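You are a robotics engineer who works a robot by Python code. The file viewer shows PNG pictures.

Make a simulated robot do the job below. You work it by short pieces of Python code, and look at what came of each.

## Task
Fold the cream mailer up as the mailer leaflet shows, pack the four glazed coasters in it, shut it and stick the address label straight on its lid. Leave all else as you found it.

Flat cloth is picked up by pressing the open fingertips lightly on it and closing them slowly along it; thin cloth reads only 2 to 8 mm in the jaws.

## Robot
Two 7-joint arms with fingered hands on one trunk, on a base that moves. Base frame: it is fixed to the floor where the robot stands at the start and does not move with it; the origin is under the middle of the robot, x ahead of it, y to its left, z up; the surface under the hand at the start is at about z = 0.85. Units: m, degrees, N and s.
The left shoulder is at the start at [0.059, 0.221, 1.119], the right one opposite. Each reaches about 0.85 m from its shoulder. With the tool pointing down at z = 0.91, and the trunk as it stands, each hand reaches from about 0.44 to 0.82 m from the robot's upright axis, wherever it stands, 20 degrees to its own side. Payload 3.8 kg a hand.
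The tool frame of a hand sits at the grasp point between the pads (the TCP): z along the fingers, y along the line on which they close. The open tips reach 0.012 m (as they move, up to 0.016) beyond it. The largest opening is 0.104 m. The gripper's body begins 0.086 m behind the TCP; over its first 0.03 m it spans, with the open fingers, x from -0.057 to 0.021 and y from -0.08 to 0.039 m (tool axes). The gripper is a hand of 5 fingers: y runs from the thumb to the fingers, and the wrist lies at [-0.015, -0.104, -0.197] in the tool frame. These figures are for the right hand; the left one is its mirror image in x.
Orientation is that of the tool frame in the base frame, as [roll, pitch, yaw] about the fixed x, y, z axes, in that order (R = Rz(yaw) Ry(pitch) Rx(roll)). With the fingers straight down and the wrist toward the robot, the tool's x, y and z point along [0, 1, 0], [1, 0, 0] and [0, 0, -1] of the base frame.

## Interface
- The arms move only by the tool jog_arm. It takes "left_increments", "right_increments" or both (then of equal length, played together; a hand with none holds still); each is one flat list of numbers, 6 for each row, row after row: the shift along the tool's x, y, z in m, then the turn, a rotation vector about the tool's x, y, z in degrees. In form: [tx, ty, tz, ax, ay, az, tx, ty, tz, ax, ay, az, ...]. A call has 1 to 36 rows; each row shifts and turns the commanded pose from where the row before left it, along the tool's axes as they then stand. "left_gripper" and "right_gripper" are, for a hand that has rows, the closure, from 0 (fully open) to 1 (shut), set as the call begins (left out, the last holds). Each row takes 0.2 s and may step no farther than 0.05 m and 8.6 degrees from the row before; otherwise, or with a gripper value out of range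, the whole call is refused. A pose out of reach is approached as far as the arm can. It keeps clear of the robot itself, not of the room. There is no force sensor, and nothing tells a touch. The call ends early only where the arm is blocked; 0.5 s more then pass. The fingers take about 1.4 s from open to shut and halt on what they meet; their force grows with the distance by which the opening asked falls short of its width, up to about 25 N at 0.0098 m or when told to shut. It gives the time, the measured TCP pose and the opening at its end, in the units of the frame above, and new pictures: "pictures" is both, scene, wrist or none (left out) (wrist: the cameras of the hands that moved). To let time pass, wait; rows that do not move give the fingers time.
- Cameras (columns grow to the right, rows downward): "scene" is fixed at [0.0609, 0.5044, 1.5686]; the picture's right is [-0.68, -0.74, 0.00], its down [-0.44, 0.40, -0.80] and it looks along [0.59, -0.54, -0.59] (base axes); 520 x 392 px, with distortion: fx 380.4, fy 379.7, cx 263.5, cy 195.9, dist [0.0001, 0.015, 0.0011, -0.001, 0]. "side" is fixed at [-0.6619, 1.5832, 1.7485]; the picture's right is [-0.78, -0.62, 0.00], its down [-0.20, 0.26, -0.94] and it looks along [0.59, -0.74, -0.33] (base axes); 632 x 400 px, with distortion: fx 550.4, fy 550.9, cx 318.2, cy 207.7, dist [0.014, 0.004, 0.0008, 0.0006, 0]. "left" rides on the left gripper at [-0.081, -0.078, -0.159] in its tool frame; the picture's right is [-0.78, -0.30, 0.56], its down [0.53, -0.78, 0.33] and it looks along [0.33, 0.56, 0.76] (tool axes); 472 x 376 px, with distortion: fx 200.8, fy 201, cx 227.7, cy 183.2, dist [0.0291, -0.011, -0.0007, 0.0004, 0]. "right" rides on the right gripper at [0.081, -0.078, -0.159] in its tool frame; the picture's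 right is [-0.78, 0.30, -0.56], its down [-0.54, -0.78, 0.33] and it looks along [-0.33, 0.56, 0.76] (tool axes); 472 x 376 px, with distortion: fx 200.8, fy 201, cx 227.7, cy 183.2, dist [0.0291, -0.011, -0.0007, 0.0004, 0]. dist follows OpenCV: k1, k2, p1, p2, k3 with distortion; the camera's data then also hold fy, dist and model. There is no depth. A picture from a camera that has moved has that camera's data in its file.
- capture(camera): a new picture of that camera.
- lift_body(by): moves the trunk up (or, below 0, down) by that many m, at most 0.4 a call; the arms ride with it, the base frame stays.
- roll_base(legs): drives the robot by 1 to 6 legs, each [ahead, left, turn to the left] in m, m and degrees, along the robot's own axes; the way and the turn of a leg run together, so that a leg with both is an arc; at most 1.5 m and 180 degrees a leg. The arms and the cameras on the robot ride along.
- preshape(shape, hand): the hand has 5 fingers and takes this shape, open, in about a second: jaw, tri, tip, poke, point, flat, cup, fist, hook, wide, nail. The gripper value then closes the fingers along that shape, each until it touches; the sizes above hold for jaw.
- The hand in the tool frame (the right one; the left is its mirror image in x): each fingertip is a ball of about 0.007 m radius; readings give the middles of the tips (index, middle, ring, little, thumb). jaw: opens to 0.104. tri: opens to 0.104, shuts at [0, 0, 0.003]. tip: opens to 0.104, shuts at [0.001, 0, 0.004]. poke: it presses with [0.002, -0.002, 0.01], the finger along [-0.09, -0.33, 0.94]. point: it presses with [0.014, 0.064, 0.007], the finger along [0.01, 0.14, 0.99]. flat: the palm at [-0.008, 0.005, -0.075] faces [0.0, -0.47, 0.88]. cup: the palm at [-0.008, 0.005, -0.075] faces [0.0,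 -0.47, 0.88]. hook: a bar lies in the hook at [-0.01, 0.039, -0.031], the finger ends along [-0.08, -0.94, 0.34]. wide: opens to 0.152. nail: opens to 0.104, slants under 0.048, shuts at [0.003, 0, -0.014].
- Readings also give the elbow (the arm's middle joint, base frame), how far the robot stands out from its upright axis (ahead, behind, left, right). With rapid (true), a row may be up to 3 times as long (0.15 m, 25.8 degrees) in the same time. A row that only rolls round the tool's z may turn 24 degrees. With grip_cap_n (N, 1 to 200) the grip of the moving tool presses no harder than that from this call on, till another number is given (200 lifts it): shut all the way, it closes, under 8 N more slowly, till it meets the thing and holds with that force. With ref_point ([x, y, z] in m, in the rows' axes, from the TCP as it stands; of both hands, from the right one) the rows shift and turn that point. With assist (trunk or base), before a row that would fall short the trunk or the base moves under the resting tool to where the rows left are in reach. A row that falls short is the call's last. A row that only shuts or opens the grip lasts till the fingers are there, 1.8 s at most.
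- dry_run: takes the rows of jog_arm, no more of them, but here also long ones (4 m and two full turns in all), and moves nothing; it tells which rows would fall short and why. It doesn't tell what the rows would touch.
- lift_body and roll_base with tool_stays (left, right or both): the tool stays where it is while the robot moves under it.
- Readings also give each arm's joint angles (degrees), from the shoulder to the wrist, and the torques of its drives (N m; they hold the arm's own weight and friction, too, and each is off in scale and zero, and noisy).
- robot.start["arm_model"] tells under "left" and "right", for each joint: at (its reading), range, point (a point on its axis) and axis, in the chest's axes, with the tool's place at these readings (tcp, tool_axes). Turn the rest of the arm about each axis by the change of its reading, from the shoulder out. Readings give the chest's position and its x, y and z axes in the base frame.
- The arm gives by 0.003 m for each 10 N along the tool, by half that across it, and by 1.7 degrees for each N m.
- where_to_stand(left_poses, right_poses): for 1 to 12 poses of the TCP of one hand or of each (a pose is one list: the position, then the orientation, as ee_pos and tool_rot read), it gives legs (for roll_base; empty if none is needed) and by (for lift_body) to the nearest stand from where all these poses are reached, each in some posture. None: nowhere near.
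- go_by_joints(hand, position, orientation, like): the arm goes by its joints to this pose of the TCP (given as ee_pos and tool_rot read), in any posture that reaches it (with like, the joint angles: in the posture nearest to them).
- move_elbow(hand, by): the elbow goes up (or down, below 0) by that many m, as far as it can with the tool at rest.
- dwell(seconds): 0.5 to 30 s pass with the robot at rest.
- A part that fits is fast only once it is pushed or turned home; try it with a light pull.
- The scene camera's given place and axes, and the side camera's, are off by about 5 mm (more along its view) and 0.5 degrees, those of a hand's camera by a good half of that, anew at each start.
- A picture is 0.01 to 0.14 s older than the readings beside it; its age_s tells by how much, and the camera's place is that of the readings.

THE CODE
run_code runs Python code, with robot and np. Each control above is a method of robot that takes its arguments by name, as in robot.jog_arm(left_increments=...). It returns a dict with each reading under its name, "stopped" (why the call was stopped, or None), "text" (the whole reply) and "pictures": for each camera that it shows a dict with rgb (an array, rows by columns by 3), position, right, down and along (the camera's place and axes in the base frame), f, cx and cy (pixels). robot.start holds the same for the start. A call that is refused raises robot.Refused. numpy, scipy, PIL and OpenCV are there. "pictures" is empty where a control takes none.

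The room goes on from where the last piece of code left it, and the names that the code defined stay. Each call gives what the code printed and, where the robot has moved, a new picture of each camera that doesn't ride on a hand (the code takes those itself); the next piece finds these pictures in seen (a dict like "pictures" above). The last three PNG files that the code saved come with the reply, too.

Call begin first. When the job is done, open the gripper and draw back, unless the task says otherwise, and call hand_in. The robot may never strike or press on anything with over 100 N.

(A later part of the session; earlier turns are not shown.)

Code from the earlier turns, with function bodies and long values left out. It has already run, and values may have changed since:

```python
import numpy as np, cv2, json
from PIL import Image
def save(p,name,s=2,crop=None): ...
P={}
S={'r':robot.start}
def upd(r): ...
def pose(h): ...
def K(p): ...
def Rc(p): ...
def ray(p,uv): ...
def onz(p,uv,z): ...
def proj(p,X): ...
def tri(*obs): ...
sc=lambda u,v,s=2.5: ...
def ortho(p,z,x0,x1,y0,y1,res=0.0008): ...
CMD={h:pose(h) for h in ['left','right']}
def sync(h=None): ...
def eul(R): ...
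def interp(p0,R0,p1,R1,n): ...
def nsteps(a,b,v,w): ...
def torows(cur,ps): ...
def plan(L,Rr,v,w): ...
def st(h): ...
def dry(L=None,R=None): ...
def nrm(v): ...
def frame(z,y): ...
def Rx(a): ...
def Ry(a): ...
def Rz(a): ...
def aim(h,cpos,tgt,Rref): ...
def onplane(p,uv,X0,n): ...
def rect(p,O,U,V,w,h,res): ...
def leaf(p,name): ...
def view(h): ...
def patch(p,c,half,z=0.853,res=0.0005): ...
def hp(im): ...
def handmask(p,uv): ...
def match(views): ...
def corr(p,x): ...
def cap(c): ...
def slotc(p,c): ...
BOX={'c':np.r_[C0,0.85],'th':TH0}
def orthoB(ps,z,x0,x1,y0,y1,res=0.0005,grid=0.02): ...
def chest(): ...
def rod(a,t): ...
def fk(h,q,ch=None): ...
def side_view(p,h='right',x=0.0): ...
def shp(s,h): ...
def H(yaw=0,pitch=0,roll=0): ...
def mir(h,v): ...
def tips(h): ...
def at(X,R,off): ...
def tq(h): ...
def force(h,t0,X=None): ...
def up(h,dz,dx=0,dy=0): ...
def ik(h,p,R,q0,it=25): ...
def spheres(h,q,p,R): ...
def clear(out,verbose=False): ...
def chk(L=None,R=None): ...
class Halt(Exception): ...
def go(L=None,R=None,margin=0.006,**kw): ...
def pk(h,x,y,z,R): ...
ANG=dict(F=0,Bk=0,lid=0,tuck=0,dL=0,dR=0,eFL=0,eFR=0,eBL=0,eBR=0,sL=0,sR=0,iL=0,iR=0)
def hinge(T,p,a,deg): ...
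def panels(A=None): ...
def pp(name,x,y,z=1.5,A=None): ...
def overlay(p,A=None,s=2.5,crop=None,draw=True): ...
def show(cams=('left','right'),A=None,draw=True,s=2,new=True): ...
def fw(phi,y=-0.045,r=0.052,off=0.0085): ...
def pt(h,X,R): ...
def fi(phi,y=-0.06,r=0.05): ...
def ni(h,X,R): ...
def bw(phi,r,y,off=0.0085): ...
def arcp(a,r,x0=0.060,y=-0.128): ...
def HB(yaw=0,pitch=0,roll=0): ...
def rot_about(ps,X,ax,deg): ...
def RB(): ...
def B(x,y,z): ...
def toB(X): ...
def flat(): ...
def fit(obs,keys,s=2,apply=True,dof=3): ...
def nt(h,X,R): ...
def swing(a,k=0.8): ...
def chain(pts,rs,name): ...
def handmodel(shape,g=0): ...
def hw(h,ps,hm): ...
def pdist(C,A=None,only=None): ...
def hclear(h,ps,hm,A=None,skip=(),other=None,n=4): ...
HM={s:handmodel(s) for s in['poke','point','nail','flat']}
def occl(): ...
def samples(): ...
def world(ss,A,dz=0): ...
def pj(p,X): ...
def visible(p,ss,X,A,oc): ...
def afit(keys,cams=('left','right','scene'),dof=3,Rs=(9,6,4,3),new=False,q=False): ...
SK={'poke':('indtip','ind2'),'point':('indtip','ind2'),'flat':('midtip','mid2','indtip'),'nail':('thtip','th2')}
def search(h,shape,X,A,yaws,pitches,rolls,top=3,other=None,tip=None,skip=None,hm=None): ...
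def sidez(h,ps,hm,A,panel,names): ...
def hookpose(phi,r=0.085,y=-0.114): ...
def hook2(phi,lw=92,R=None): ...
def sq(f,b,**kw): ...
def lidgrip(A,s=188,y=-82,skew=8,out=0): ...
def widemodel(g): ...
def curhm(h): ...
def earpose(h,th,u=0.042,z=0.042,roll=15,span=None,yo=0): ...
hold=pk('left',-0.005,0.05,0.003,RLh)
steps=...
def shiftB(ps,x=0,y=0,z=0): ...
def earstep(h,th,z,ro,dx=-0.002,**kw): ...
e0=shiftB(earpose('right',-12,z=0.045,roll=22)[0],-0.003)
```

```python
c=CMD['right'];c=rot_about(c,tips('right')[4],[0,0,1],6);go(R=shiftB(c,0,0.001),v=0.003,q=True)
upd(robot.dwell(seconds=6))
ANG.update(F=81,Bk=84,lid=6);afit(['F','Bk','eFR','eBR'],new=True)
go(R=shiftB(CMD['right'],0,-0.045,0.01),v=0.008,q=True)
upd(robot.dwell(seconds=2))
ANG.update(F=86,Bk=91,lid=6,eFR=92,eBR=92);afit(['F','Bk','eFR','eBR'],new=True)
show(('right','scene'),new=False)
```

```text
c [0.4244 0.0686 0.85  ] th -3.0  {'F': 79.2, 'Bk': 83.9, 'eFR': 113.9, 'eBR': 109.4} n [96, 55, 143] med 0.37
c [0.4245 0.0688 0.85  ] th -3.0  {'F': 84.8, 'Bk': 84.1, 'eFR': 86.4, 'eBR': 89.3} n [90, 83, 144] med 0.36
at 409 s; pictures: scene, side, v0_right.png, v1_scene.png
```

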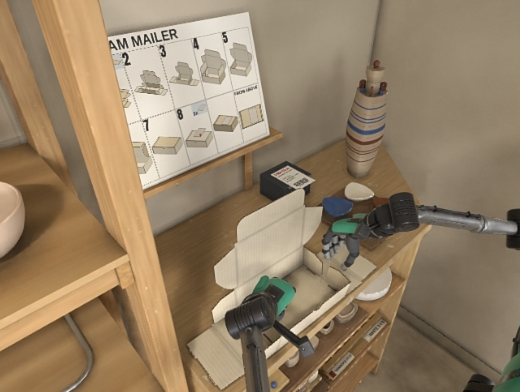

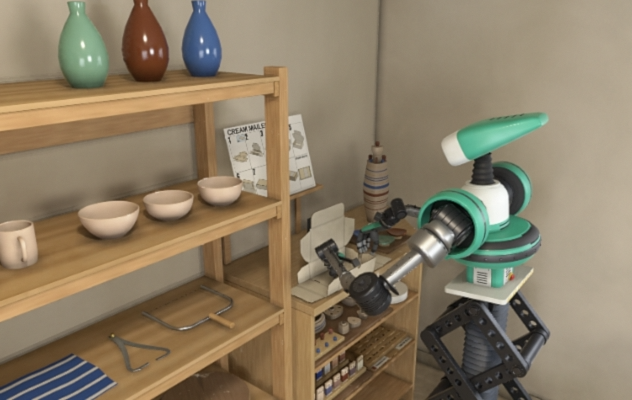

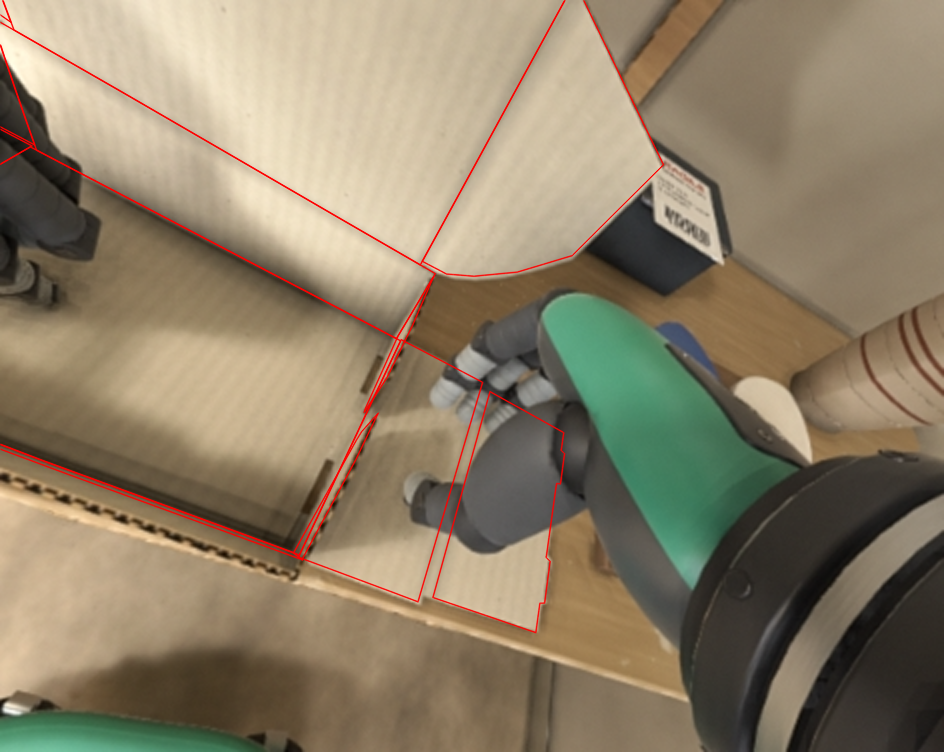

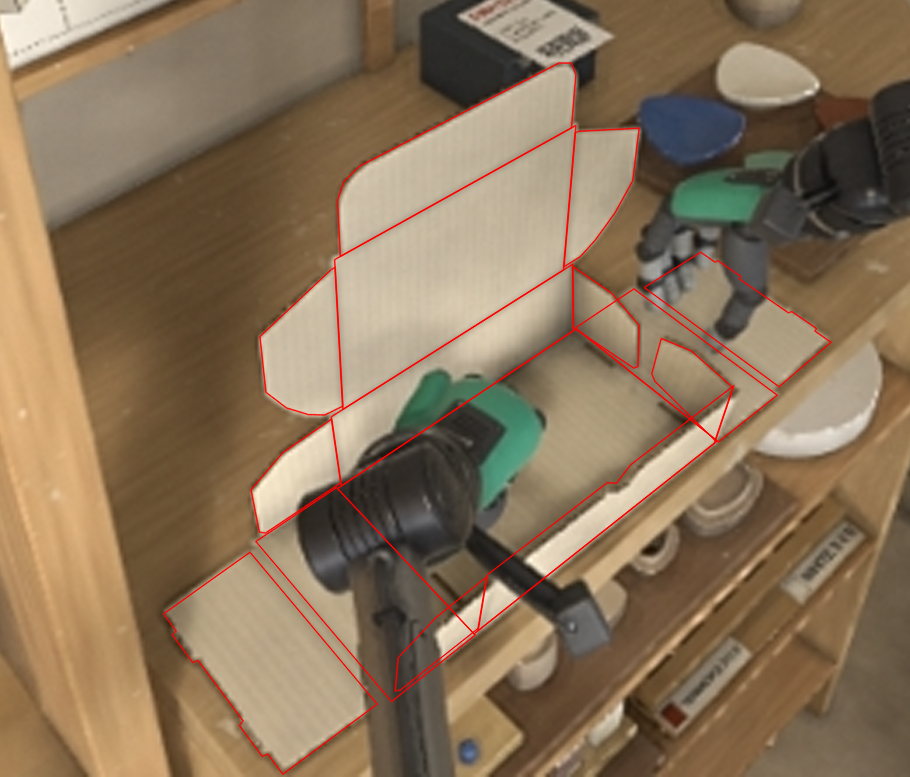

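```python
ANG['F']=82
go(R=shiftB(CMD['right'],-0.01,-0.01,0.10),L=up('left',0.10),q=True)
go(L=(B(-0.02,0.15,0.14),HB(-5,5)),R=(B(-0.03,-0.10,0.14),HB(55,12)),q=True)
shp('poke','right');shp('wide','left')
afit(['F','Bk','lid','dL','dR','eFR','eBR','eFL','eBL'],new=True)
holdR=pk('right',-0.005,-0.035,0.004,HB(70,10,-8))
print(hclear('right',holdR,HM['poke'],None,SK['poke']))
stepsL=[(-12,0.042,12),(0,0.036,12),(12,0.028,12),(24,0.018,11),(35,0.016,10),(45,0.016,10),(55,0.016,10),(65,0.018,10),(78,0.024,10),(90,0.032,10),(102,0.036,10),(114,0.036,10)]
for th,z,ro in stepsL[::2]:
    ps,g=earpose('left',th,z=z,roll=ro);print(th,round(g,2),hclear('left',ps,widemodel(g),dict(eFL=max(th,0),eBL=max(th,0)),(),('right',holdR,HM['poke']),5))
e0=shiftB(earpose('left',-12,z=0.042,roll=12)[0],-0.002)
pl=[shiftB(e0,0,0.02,0.05),shiftB(e0,0,0.015,0.0),e0]
for ps in pl:print(hclear('left',ps,widemodel(0)))
pl2=pl+[earpose('left',th,z=z,roll=ro)[0] for th,z,ro in stepsL];chk(R=[shiftB(holdR,0,0,.11),holdR],L=pl2);dry(L=pl2);
```

```text
c [0.4241 0.0683 0.85  ] th -2.6  {'F': 78.7, 'Bk': 84.9, 'lid': 4.7, 'dL': 1.8, 'dR': 9.7, 'eFR': 86.4, 'eBR': 88.4, 'eFL': -1.6, 'eBL': -0.7} n [120, 171, 126] med 0.38
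[(12.3, 'floor', 'th2'), (13.3, 'eFR', 'th0'), (15.3, 'table', 'th2'), (23.3, 'F', 'th1')]
-12 0.0 [(-8.5, 'eFL', 'th2'), (-1.0, 'eBL', 'ind2'), (12.2, 'dL', 'ind0'), (31.2, 'table', 'ringtip'), (32.0, 'sL', 'midtip')]
12 0.22 [(-9.4, 'eFL', 'th2'), (-4.6, 'eBL', 'ind1'), (14.5, 'iL', 'ringtip'), (15.0, 'sL', 'midtip'), (17.4, 'table', 'ringtip')]
35 0.45 [(-10.8, 'eFL', 'th1'), (-1.4, 'eBL', 'indtip'), (3.9, 'sL', 'midtip'), (4.0, 'iL', 'ringtip'), (6.9, 'table', 'midtip')]
55 0.62 [(-6.1, 'eFL', 'th1'), (-1.5, 'eBL', 'indtip'), (3.6, 'sL', 'midtip'), (5.7, 'iL', 'ringtip'), (6.6, 'table', 'midtip')]
78 0.75 [(-1.6, 'eFL', 'th2'), (-0.8, 'eBL', 'indtip'), (11.5, 'sL', 'midtip'), (14.5, 'table', 'midtip'), (18.6, 'floor', 'indtip')]
102 0.79 [(0.4, 'eFL', 'th2'), (0.8, 'eBL', 'indtip'), (23.8, 'sL', 'midtip'), (24.8, 'dL', 'mid1'), (26.5, 'floor', 'midtip')]
[(10.9, 'dL', 'ind1'), (32.6, 'eFL', 'thtip'), (33.6, 'eBL', 'indtip'), (36.6, 'shelf', 'palm')]
[(-4.8, 'eFL', 'th2'), (-0.7, 'eBL', 'ind2'), (24.9, 'dL', 'ind0'), (31.2, 'table', 'ringtip')]
[(-8.2, 'eFL', 'th2'), (-3.5, 'eBL', 'ind2'), (13.0, 'dL', 'ind0'), (31.2, 'table', 'ringtip')]
{'left shelf': (0.036, 3, 'palm')} {'left': array([ 34.,  45., -41., 114.,  32., -72.,  53.]), 'right': array([ 43.,  31., -55., 101.,  53., -51., -18.])}
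every row is in reach
left fingertips at the last pose, as now bent (base frame): [[0.509, 0.17, 0.904], [0.509, 0.186, 0.902], [0.508, 0.203, 0.902], [0.498, 0.224, 0.916], [0.346, 0.164, 0.903]]
at 416 s; pictures: scene, side
```

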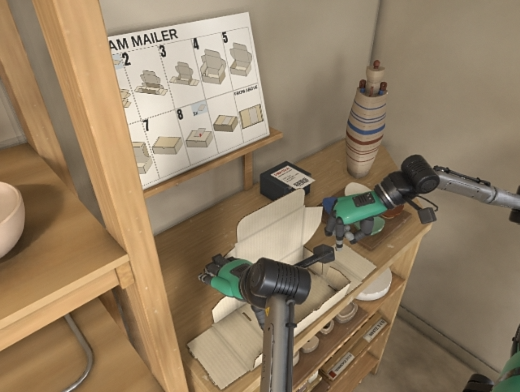

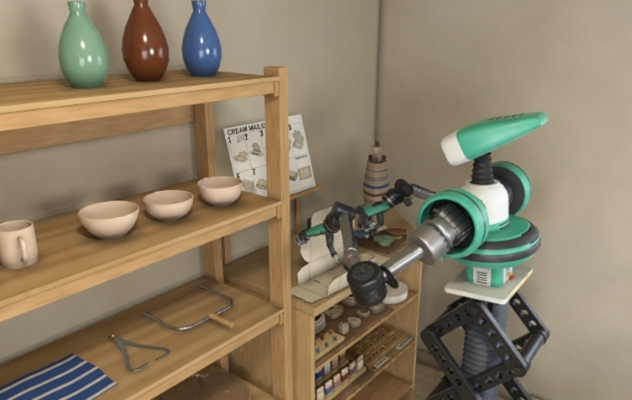

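```python
go(R=shiftB(holdR,0,0,.11),q=True);go(R=holdR,v=0.012,q=True)
e0=shiftB(earpose('left',-12,z=0.044,roll=12)[0],-0.004)
go(L=shiftB(e0,0,0.032,0.05),gl=0,q=True);go(L=[shiftB(e0,0,0.03,0.0),e0],v=0.008,q=True)
Image.fromarray(overlay(cap('left'),None,2)).save('a.png')
for th,z,ro in stepsL[1:7]: earstep('left',th,z,ro,dx=-0.001)
ANG.update(F=87,Bk=90,eFL=58,eBL=58);afit(['F','Bk','eFL','eBL'],new=True)
show(('left','right'),new=False)
```

```text
c [0.4243 0.0633 0.85  ] th -3.0  {'F': 85.9, 'Bk': 92.5, 'eFL': 68.2, 'eBL': 42.6} n [39, 107, 101] med 0.37
at 428 s; pictures: scene, side, a.png, v0_left.png, v1_right.png
```

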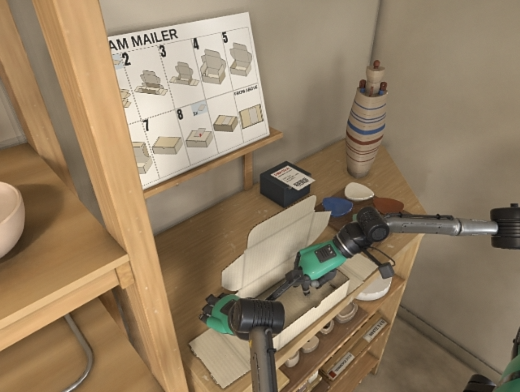

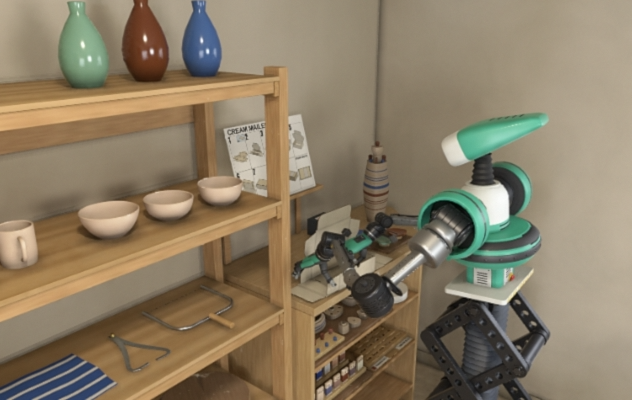

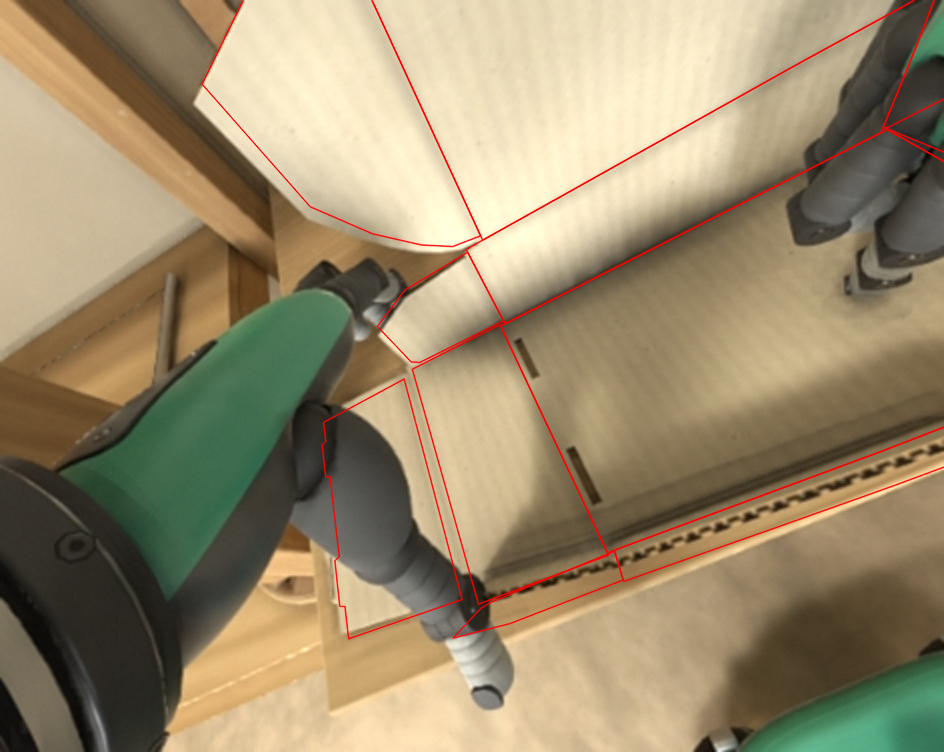

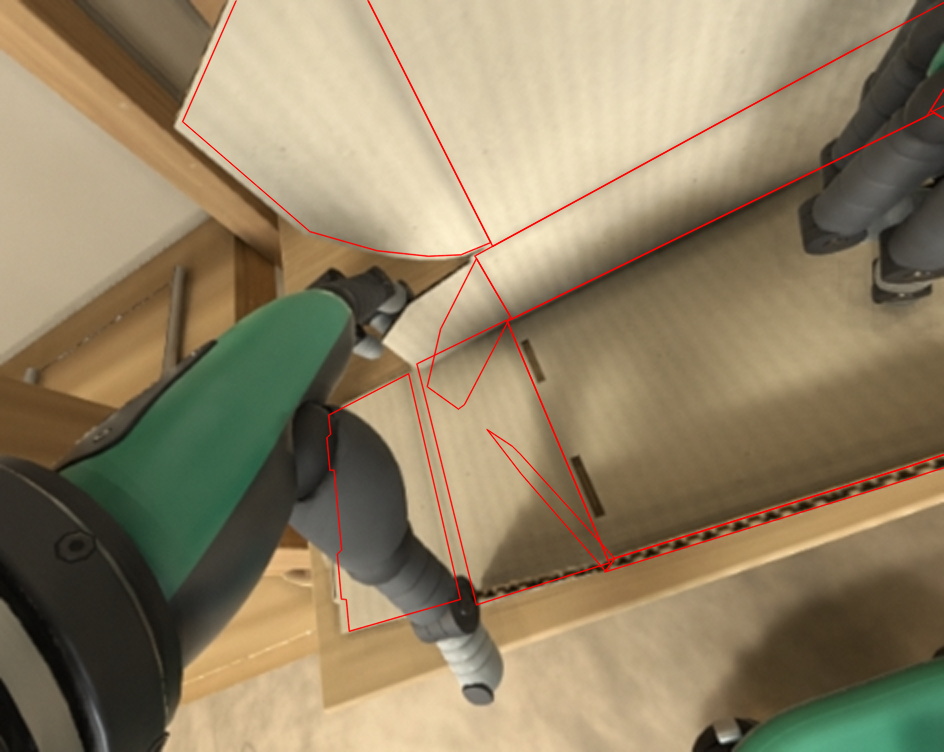

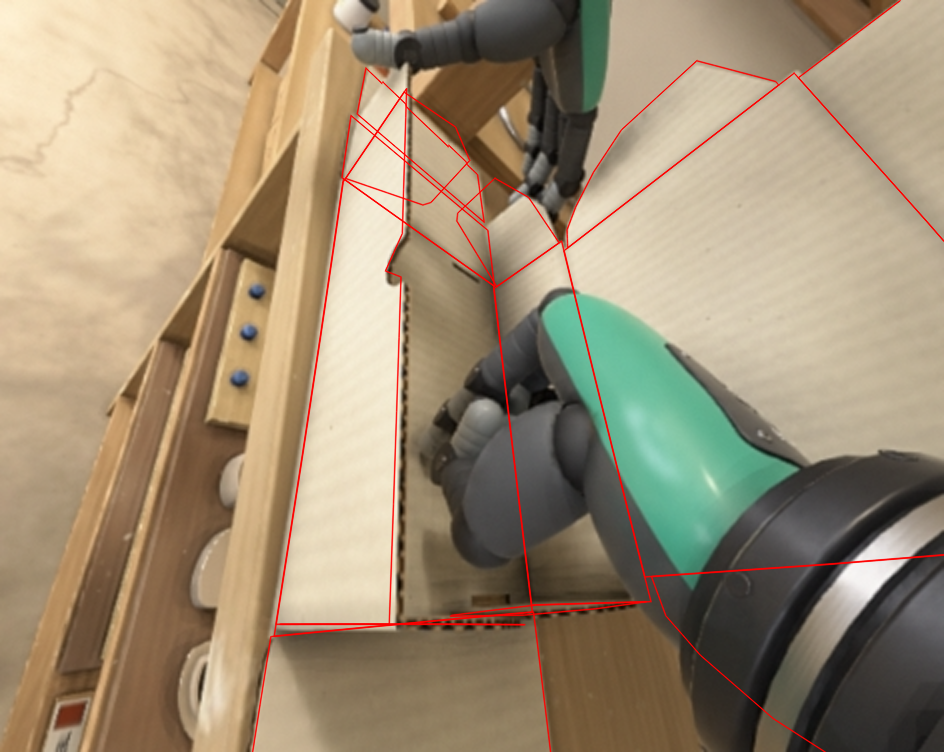

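```python
st('left');print(S['r']['left_fingertips'],S['r']['left_joint torques'],[toB(t) for t in tips('left')])
go(L=shiftB(e0,0,0.0,0.012),gl=0,v=0.006,q=True)
upd(robot.dwell(seconds=1))
st('left');print(S['r']['left_fingertips'],[toB(t) for t in tips('left')])
ANG.update(F=86,Bk=90,eFL=0,eBL=0);afit(['F','Bk','eFL','eBL'],new=True)
show(('left','right'),new=False)
```

```text
left p [0.43   0.2112 0.8818] err mm [ 0.8  3.4 12.9] rot err [ 0.3  1.3 -1.3] w 0.1456 q [33.6, 51.5, -38.4, 111.0, 41.0, -65.7, 44.8] elb [0.0569, 0.438, 1.0449]
[[-0.0058, 0.0755, -0.0086], [0.0109, 0.0777, -0.0086], [0.0275, 0.0739, -0.0092], [0.0436, 0.0701, -0.0294], [0.0107, -0.0816, -0.0152]] [2.11, -1.02, -2.72, 3.2, 1.45, 1.05, 0.49] [array([0.0738, 0.1486, 0.0396]), array([0.0749, 0.1652, 0.0367]), array([0.0699, 0.1814, 0.0346]), array([0.0653, 0.2004, 0.0519]), array([-0.084 ,  0.1557,  0.0468])]
left p [0.4266 0.2123 0.8926] err mm [-0.1 -0.3  1.2] rot err [ 0.5 -0.2  0.1] w 0.1518 q [32.2, 54.0, -36.6, 113.0, 43.8, -63.1, 44.0] elb [0.0504, 0.45, 1.0469]
[[-0.0061, 0.0823, -0.0142], [0.0113, 0.0828, -0.0134], [0.0278, 0.0831, -0.0172], [0.0448, 0.0775, -0.0366], [0.0002, -0.0845, -0.0147]] [array([0.0768, 0.1493, 0.058 ]), array([0.0766, 0.1662, 0.0538]), array([0.0762, 0.1832, 0.0542]), array([0.0696, 0.2034, 0.0698]), array([-0.0901,  0.1483,  0.0567])]
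c [0.4239 0.0644 0.85  ] th -3.0  {'F': 85.9, 'Bk': 92.4, 'eFL': -1.8, 'eBL': 2.4} n [66, 137, 103] med 0.48
at 430 s; pictures: scene, side, v0_left.png, v1_right.png
```

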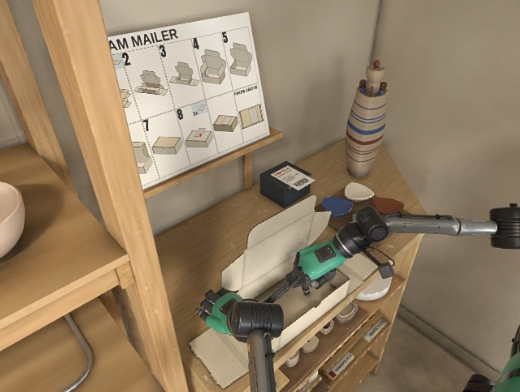

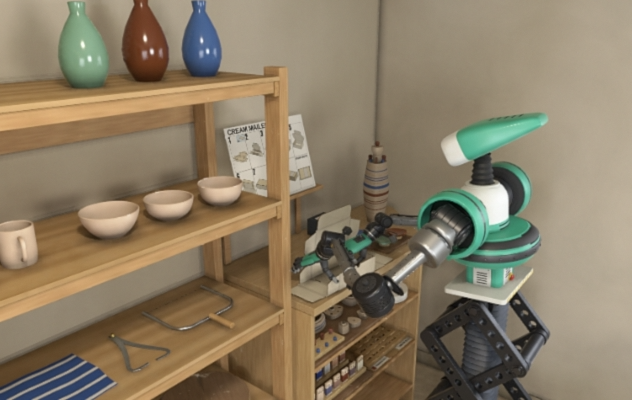

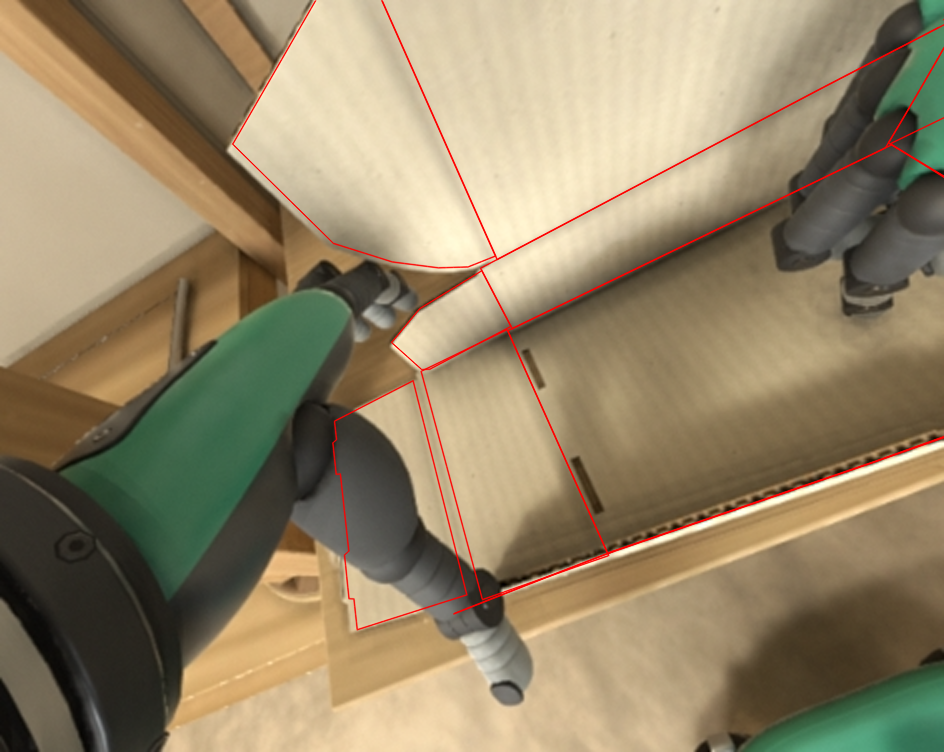

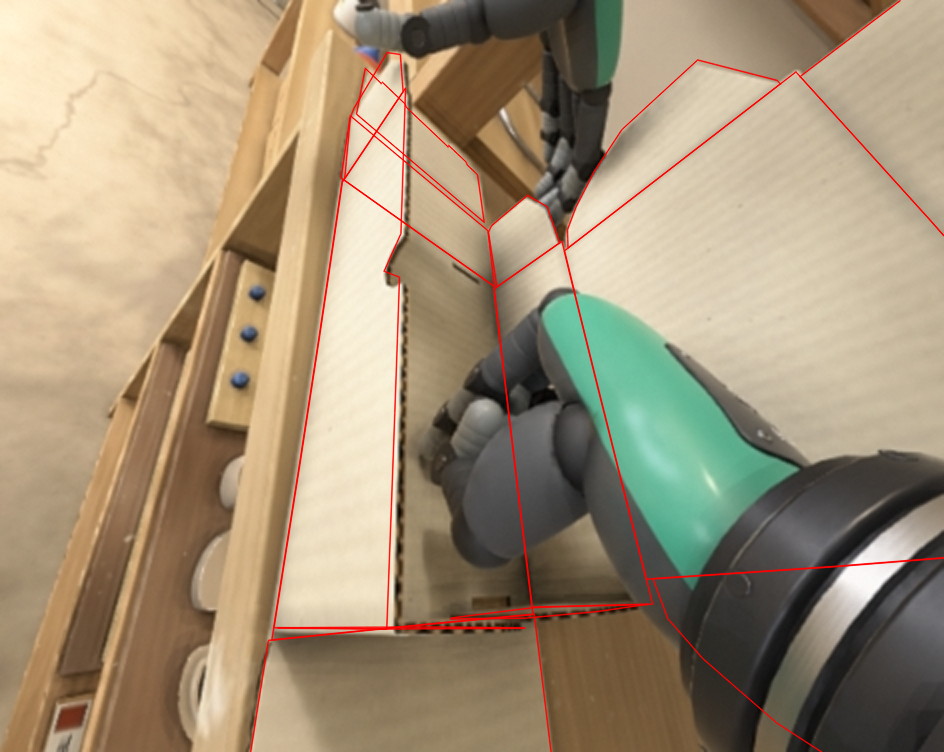

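```python
def guard(h,lim=0.005):
    e=np.linalg.norm(pose(h)[0]-CMD[h][0])
    if e>lim: st(h);raise Halt('guard %s %.4f'%(h,e))
_earstep=earstep
def earstep(h,*a,**k): _earstep(h,*a,**k);guard(h)
for th,z in((0,0.050),(14,0.045),(28,0.041),(40,0.038)):
    earstep('left',th,z,14,dx=-0.001);upd(robot.dwell(seconds=0.5));print(th,S['r']['left_width'])
earstep('left',27,0.03,12,yo=0.004,dx=-0.001)
earstep('left',27,0.017,11,yo=0.004,dx=-0.001)
for th in(35,45,55): earstep('left',th,0.016,10,dx=-0.001)
ANG.update(F=87,Bk=90,eFL=58,eBL=58);afit(['F','Bk','eFL','eBL'],new=True)
show(('left','right'),new=False)
```

```text
0 0.1334
14 0.0943
28 0.0921
40 0.0354
c [0.425  0.0635 0.85  ] th -2.9  {'F': 87.6, 'Bk': 92.7, 'eFL': 56.8, 'eBL': 55.4} n [69, 111, 108] med 0.49
at 442 s; pictures: scene, side, v0_left.png, v1_right.png
```

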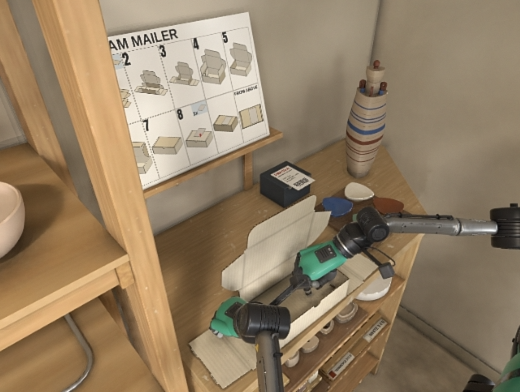

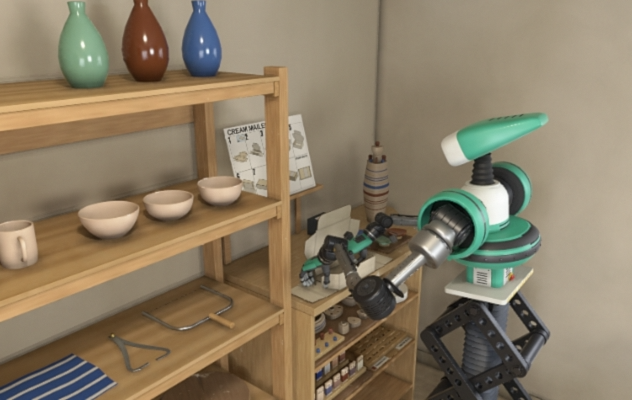

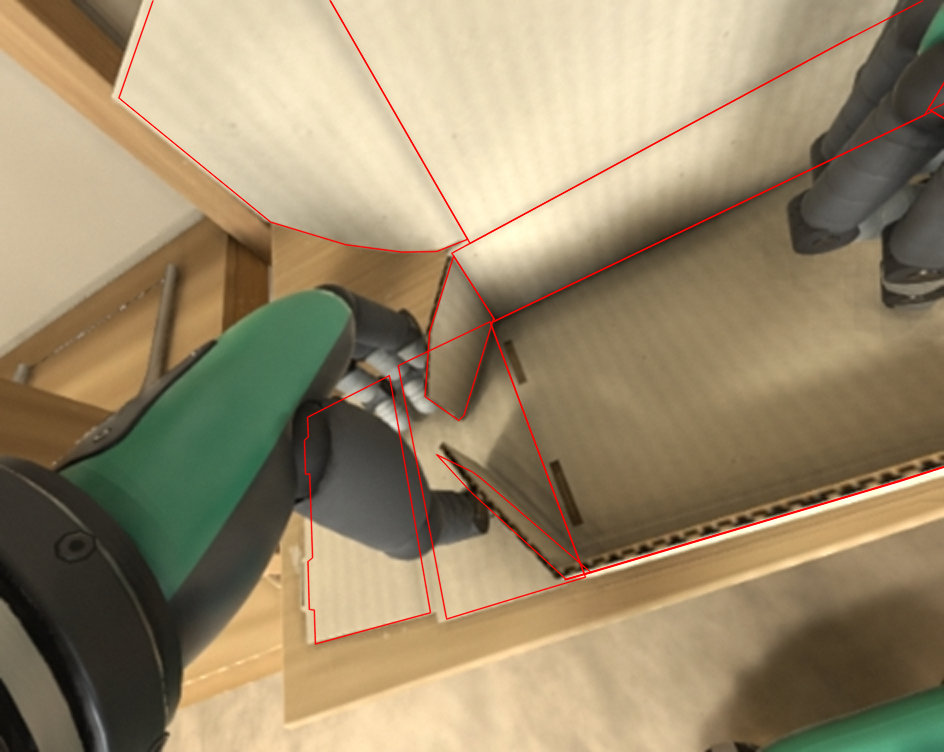

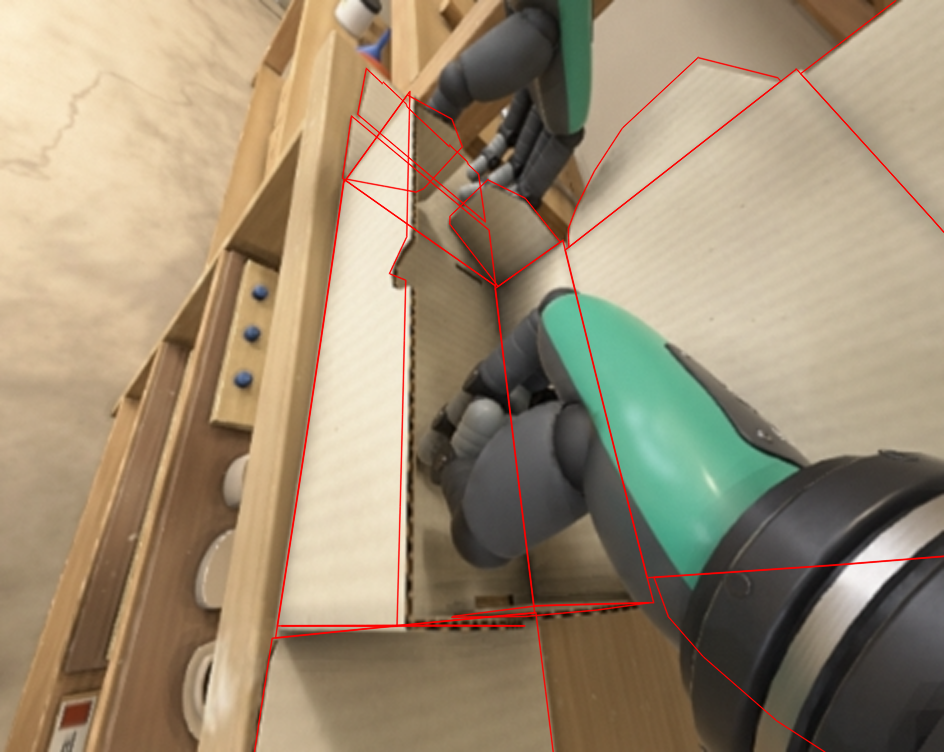

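```python
for th,z in((65,0.018),(78,0.024),(90,0.032),(102,0.036),(114,0.036)): earstep('left',th,z,10,dx=0);print(S['r']['left_width'],end=' ')
c=CMD['left'];c=rot_about(c,tips('left')[4],[0,0,1],-5);go(L=c,v=0.003,q=True)
ANG.update(F=82,Bk=86,eFL=114,eBL=112);afit(['F','Bk','eFL','eBL'],new=True)
Image.fromarray(overlay(P['left'],None,2)).save('a.png')
upd(robot.dwell(seconds=6))
go(L=shiftB(CMD['left'],0,0.045,0.01),v=0.008,q=True)
upd(robot.dwell(seconds=2))
ANG.update(F=84,Bk=86,eFL=89,eBL=89);afit(['F','Bk','eFL','eBL'],new=True)
show(('left','right'),new=False)
```

```text
0.0475 0.0305 0.0316 0.0331 0.0324 c [0.4239 0.0632 0.85  ] th -2.9  {'F': 79.8, 'Bk': 85.5, 'eFL': 113.6, 'eBL': 120.6} n [64, 117, 112] med 0.36
c [0.4234 0.0619 0.85  ] th -3.0  {'F': 79.4, 'Bk': 84.7, 'eFL': 83.7, 'eBL': 91.8} n [84, 125, 106] med 0.48
at 458 s; pictures: scene, side, a.png, v0_left.png, v1_right.png
```

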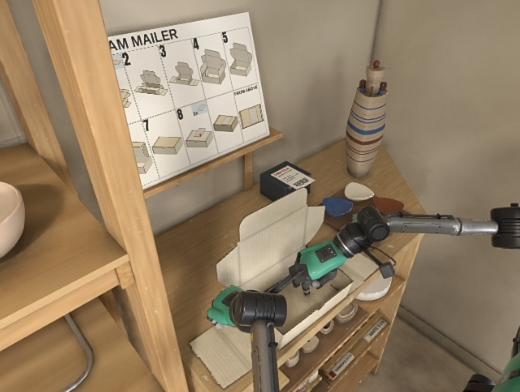

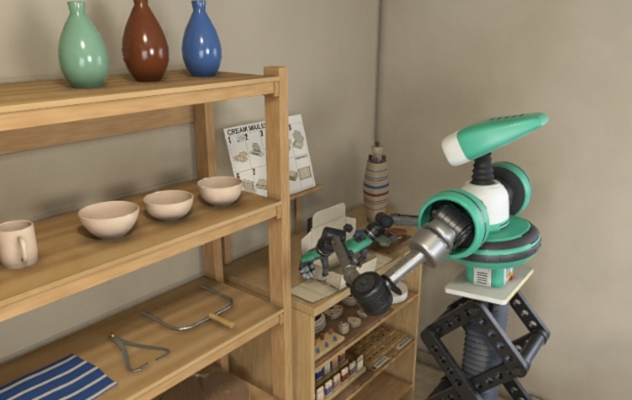

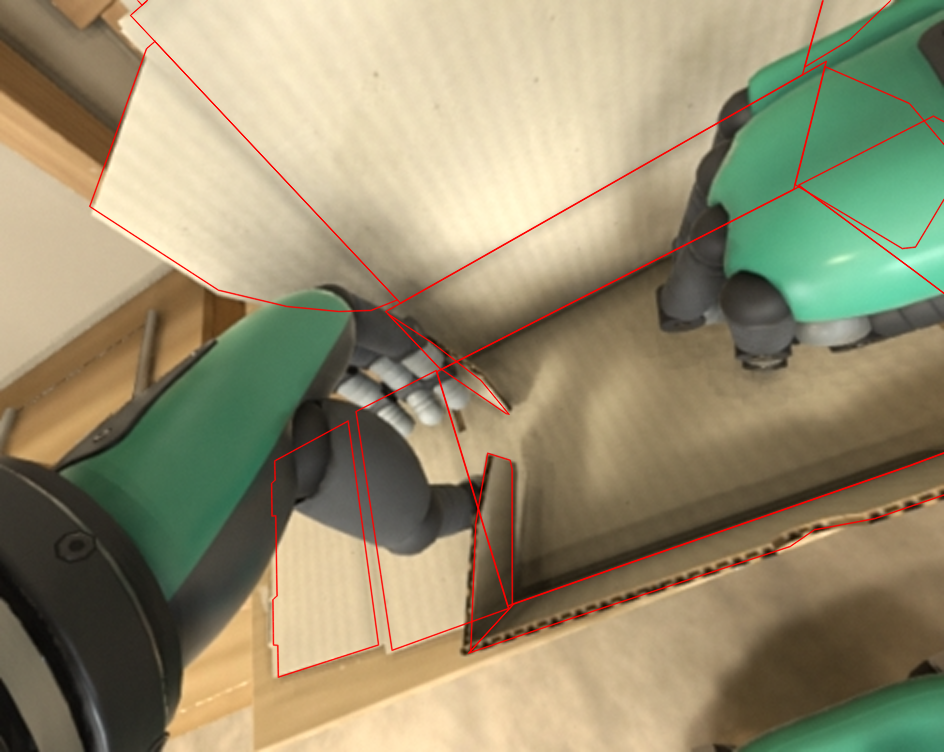

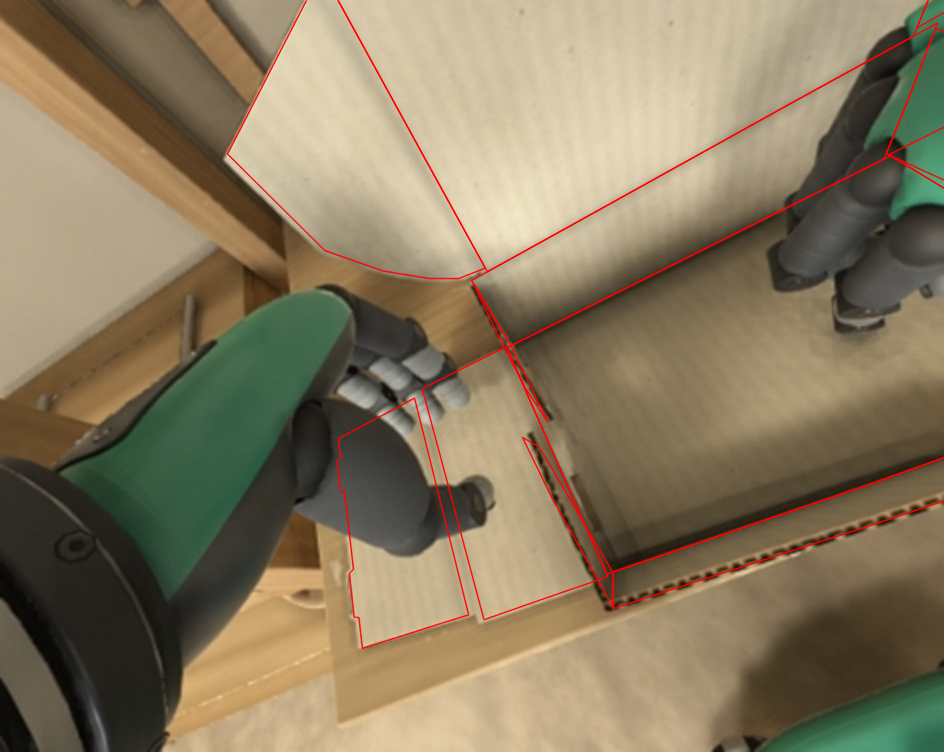

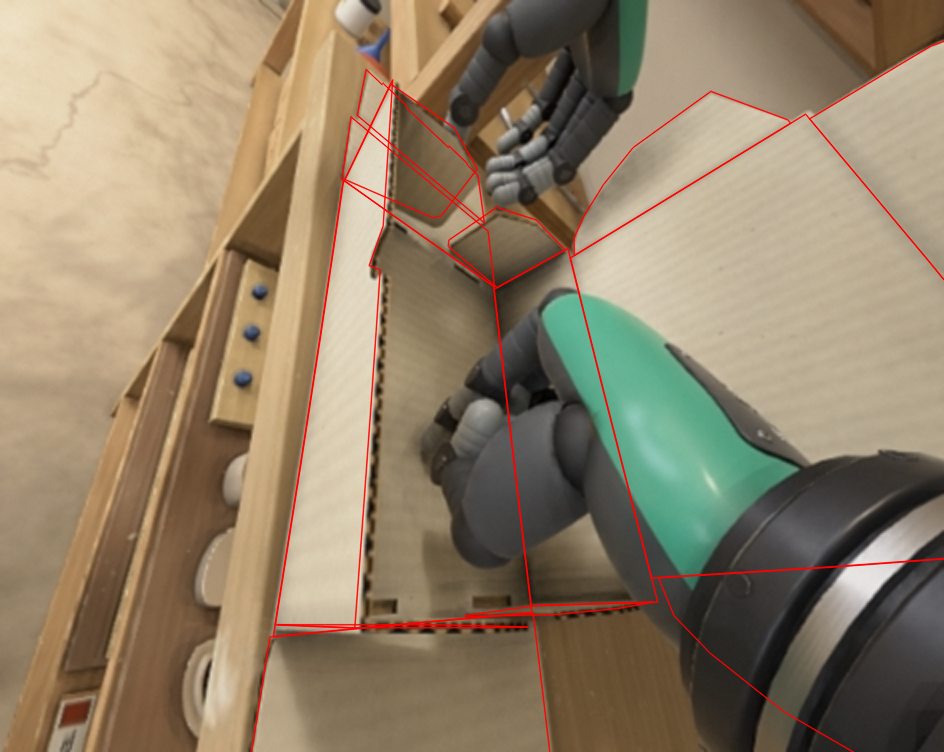

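```python
go(L=shiftB(CMD['left'],-0.02,0,0.10),R=up('right',0.10),q=True)
go(L=(B(-0.05,0.11,0.16),HB(-15,15)),R=(B(-0.02,-0.11,0.14),HB(80,0,-20)),q=True)
shp('tip','right');go(gr=0.65,q=True);shp('point','left')
afit(['F','Bk','lid','dL','dR','eFR','eBR','eFL','eBL'],new=True)
ht=handmodel('tip',0.65)
for ro in(-15,-22,-30):
    gp=(pp('eBR',106,-148),HB(90,0,ro));gp=(gp[0]-gp[1]@[0.001,0,0.003],gp[1]);print(ro,toB(gp[0]),hclear('right',gp,ht),hclear('right',shiftB(gp,-.015,0,.04),ht,n=2),hclear('right',gp,handmodel('tip',.97),dict(Bk=91,lid=5),('indtip','thtip','ind2','th2'),n=2))
gp=(pp('eBR',106,-148),HB(90,0,-25));gp=(gp[0]-gp[1]@[0.001,0,0.003],gp[1])
Rl=HB(-22,40)
def lp(l,Bk=91,s=228,y=-35,off=11): return pt('left',pp('lid',s,y,off,dict(Bk=Bk,lid=l)),Rl)
for l in(15,0,-25,-50):print(l,hclear('left',lp(l),HM['point'],dict(Bk=91,lid=min(l,5)),SK['point'],('right',gp,ht)))
chk(L=[lp(15),lp(-25),lp(-50)],R=gp);dry(L=[lp(15),lp(-25),lp(-50)],R=gp);
```

```text
c [0.4238 0.0624 0.85  ] th -3.0  {'F': 78.8, 'Bk': 85.5, 'lid': 3.9, 'dL': -2.5, 'dR': 9.6, 'eFR': 84.1, 'eBR': 88.8, 'eFL': 84.6, 'eBL': 92.5} n [177, 194, 146] med 0.36
-15 [ 0.0265 -0.1059  0.0479] [(3.8, 'dR', 'lit2'), (5.0, 'lid', 'lit1'), (10.5, 'eBR', 'mid2'), (28.0, 'Bk', 'ring1')] [(19.0, 'dR', 'lit2'), (20.5, 'lid', 'lit1')] [(-7.6, 'dR', 'palm'), (-5.1, 'lid', 'lit1')]
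-22 [ 0.0261 -0.1059  0.0479] [(10.6, 'dR', 'lit2'), (11.9, 'lid', 'lit1'), (12.1, 'eBR', 'mid2'), (29.3, 'eFR', 'th1')] [(25.8, 'dR', 'lit2'), (27.3, 'lid', 'lit1')] [(0.3, 'dR', 'lit2'), (1.4, 'lid', 'lit1')]
-30 [ 0.0256 -0.1059  0.0478] [(13.4, 'eBR', 'mid2'), (18.7, 'dR', 'lit2'), (20.1, 'lid', 'lit1'), (25.7, 'eFR', 'th1')] [(29.1, 'eBR', 'indtip'), (33.9, 'dR', 'lit2')] [(7.8, 'eBR', 'ind1'), (8.0, 'dR', 'lit2')]
15 [(25.4, 'other lit0', 'indtip'), (34.0, 'lid', 'ind1'), (38.8, 'tuck', 'ind1'), (72.9, 'dR', 'ind1')]
0 [(17.6, 'lid', 'ind1'), (23.9, 'tuck', 'ind1'), (35.1, 'other lit0', 'ind2'), (62.5, 'dL', 'lit1')]
-25 [(19.5, 'lid', 'ind1'), (30.9, 'tuck', 'ind1'), (42.9, 'other lit0', 'th2'), (62.2, 'dL', 'lit1')]
-50 [(17.6, 'lid', 'ind1'), (36.3, 'tuck', 'ind1'), (48.0, 'Bk', 'mid2'), (52.4, 'dL', 'lit2')]
{} {'left': array([ 34.,  34., -46., 105.,   4., -30.,  41.]), 'right': array([ 49.,  41., -55., 105.,  62., -56., -44.])}
every row is in reach
left fingertips at the last pose, as now bent (base frame): [[0.555, 0.02, 0.991], [0.484, 0.079, 0.985], [0.487, 0.095, 0.984], [0.489, 0.107, 0.989], [0.516, 0.032, 0.989]]
right fingertips at the last pose, as now bent (base frame): [[0.446, -0.021, 0.894], [0.432, -0.049, 0.945], [0.443, -0.053, 0.959], [0.451, -0.054, 0.97], [0.444, -0.072, 0.896]]
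at 466 s; pictures: scene, side
```

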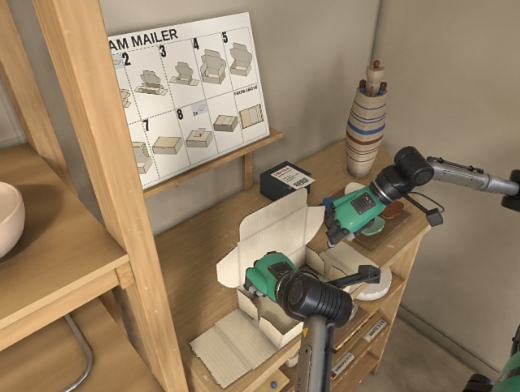

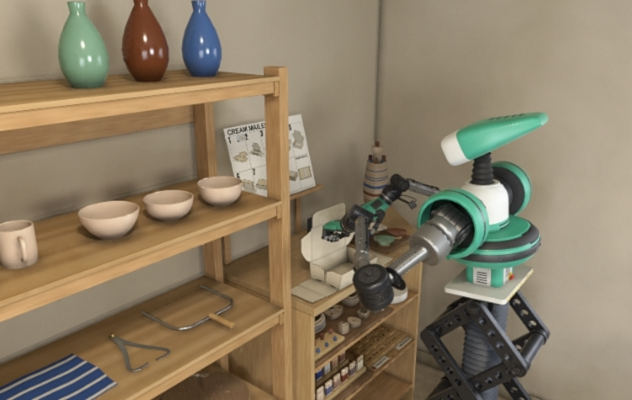

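```python
Rg=HB(90,0,-30)
def eg(Bk): return at(pp('eBR',101,-146,1.5,dict(Bk=Bk)),Rg,[0.001,0,0.003])
go(R=shiftB(eg(85.5),-.018,0,.045),q=True);go(R=eg(85.5),v=0.008,q=True);guard('right')
go(gr=1,cap=15,q=True);upd(robot.dwell(seconds=0.5))
go(R=shiftB(eg(92),0,0,-0.002),v=0.003)
go(L=lp(18),q=True)
go(L=[lp(0),lp(-15),lp(-30)],v=0.008,q=True)
ANG.update(Bk=91,lid=-27);afit(['F','Bk','lid'],new=True)
show(('left','scene'),new=False)
```

```text
right p [ 0.442  -0.0459  0.8863] err mm [ 0.6 -1.3  0.2] rot err [-0.2 -0.5  0.1] w 0.0006 q [45.6, 43.1, -55.6, 108.3, 55.5, -50.5, -42.6] elb [0.1394, -0.3983, 1.0412]
c [0.4191 0.0587 0.85  ] th -3.7  {'F': 82.1, 'Bk': 84.8, 'lid': -18.8} n [7, 45, 49] med 0.52
at 477 s; pictures: scene, side, v0_left.png, v1_scene.png
```

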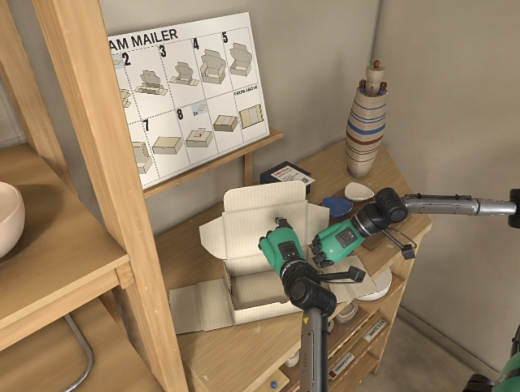

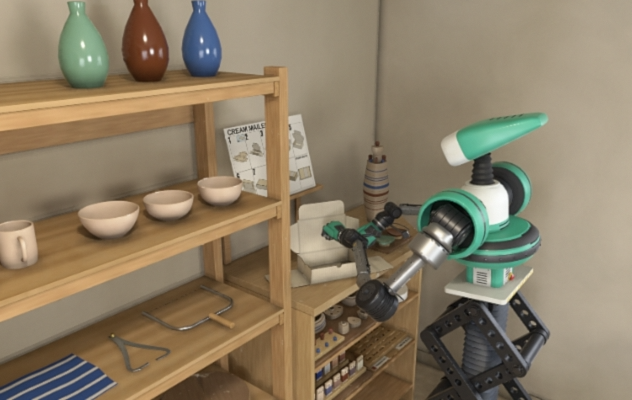

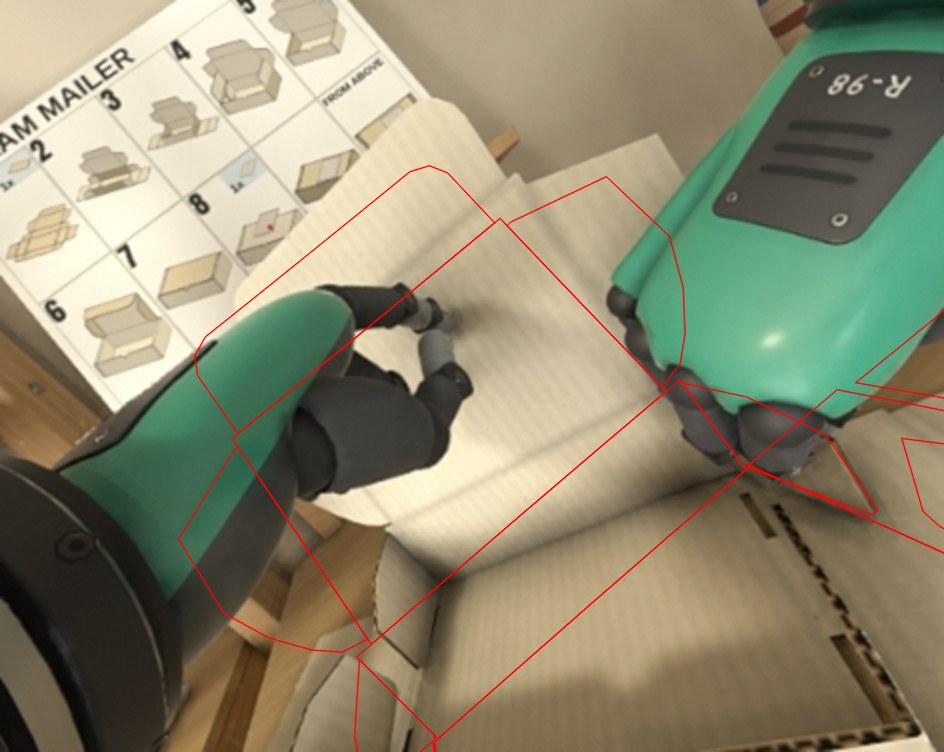

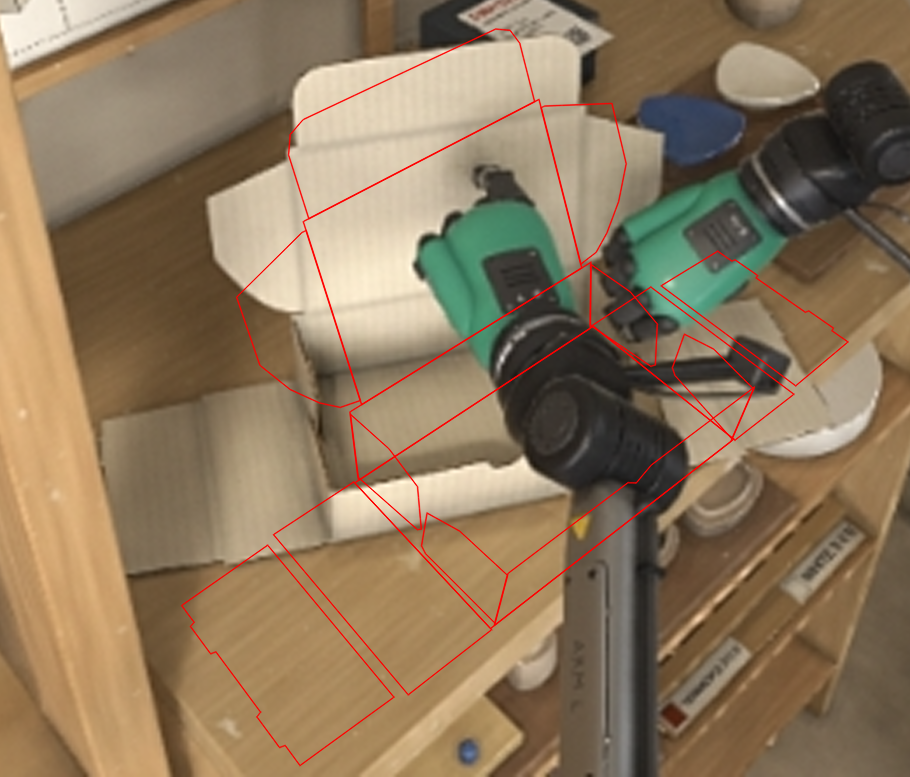

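```python
go(L=[lp(-10),lp(15)],v=0.012,q=True)
go(L=up('left',0.02,-0.05,0.06),q=True)
show(('left','right','scene'),draw=False)
```

```text
at 480 s; pictures: scene, side, v0_left.png, v1_right.png, v2_scene.png
```

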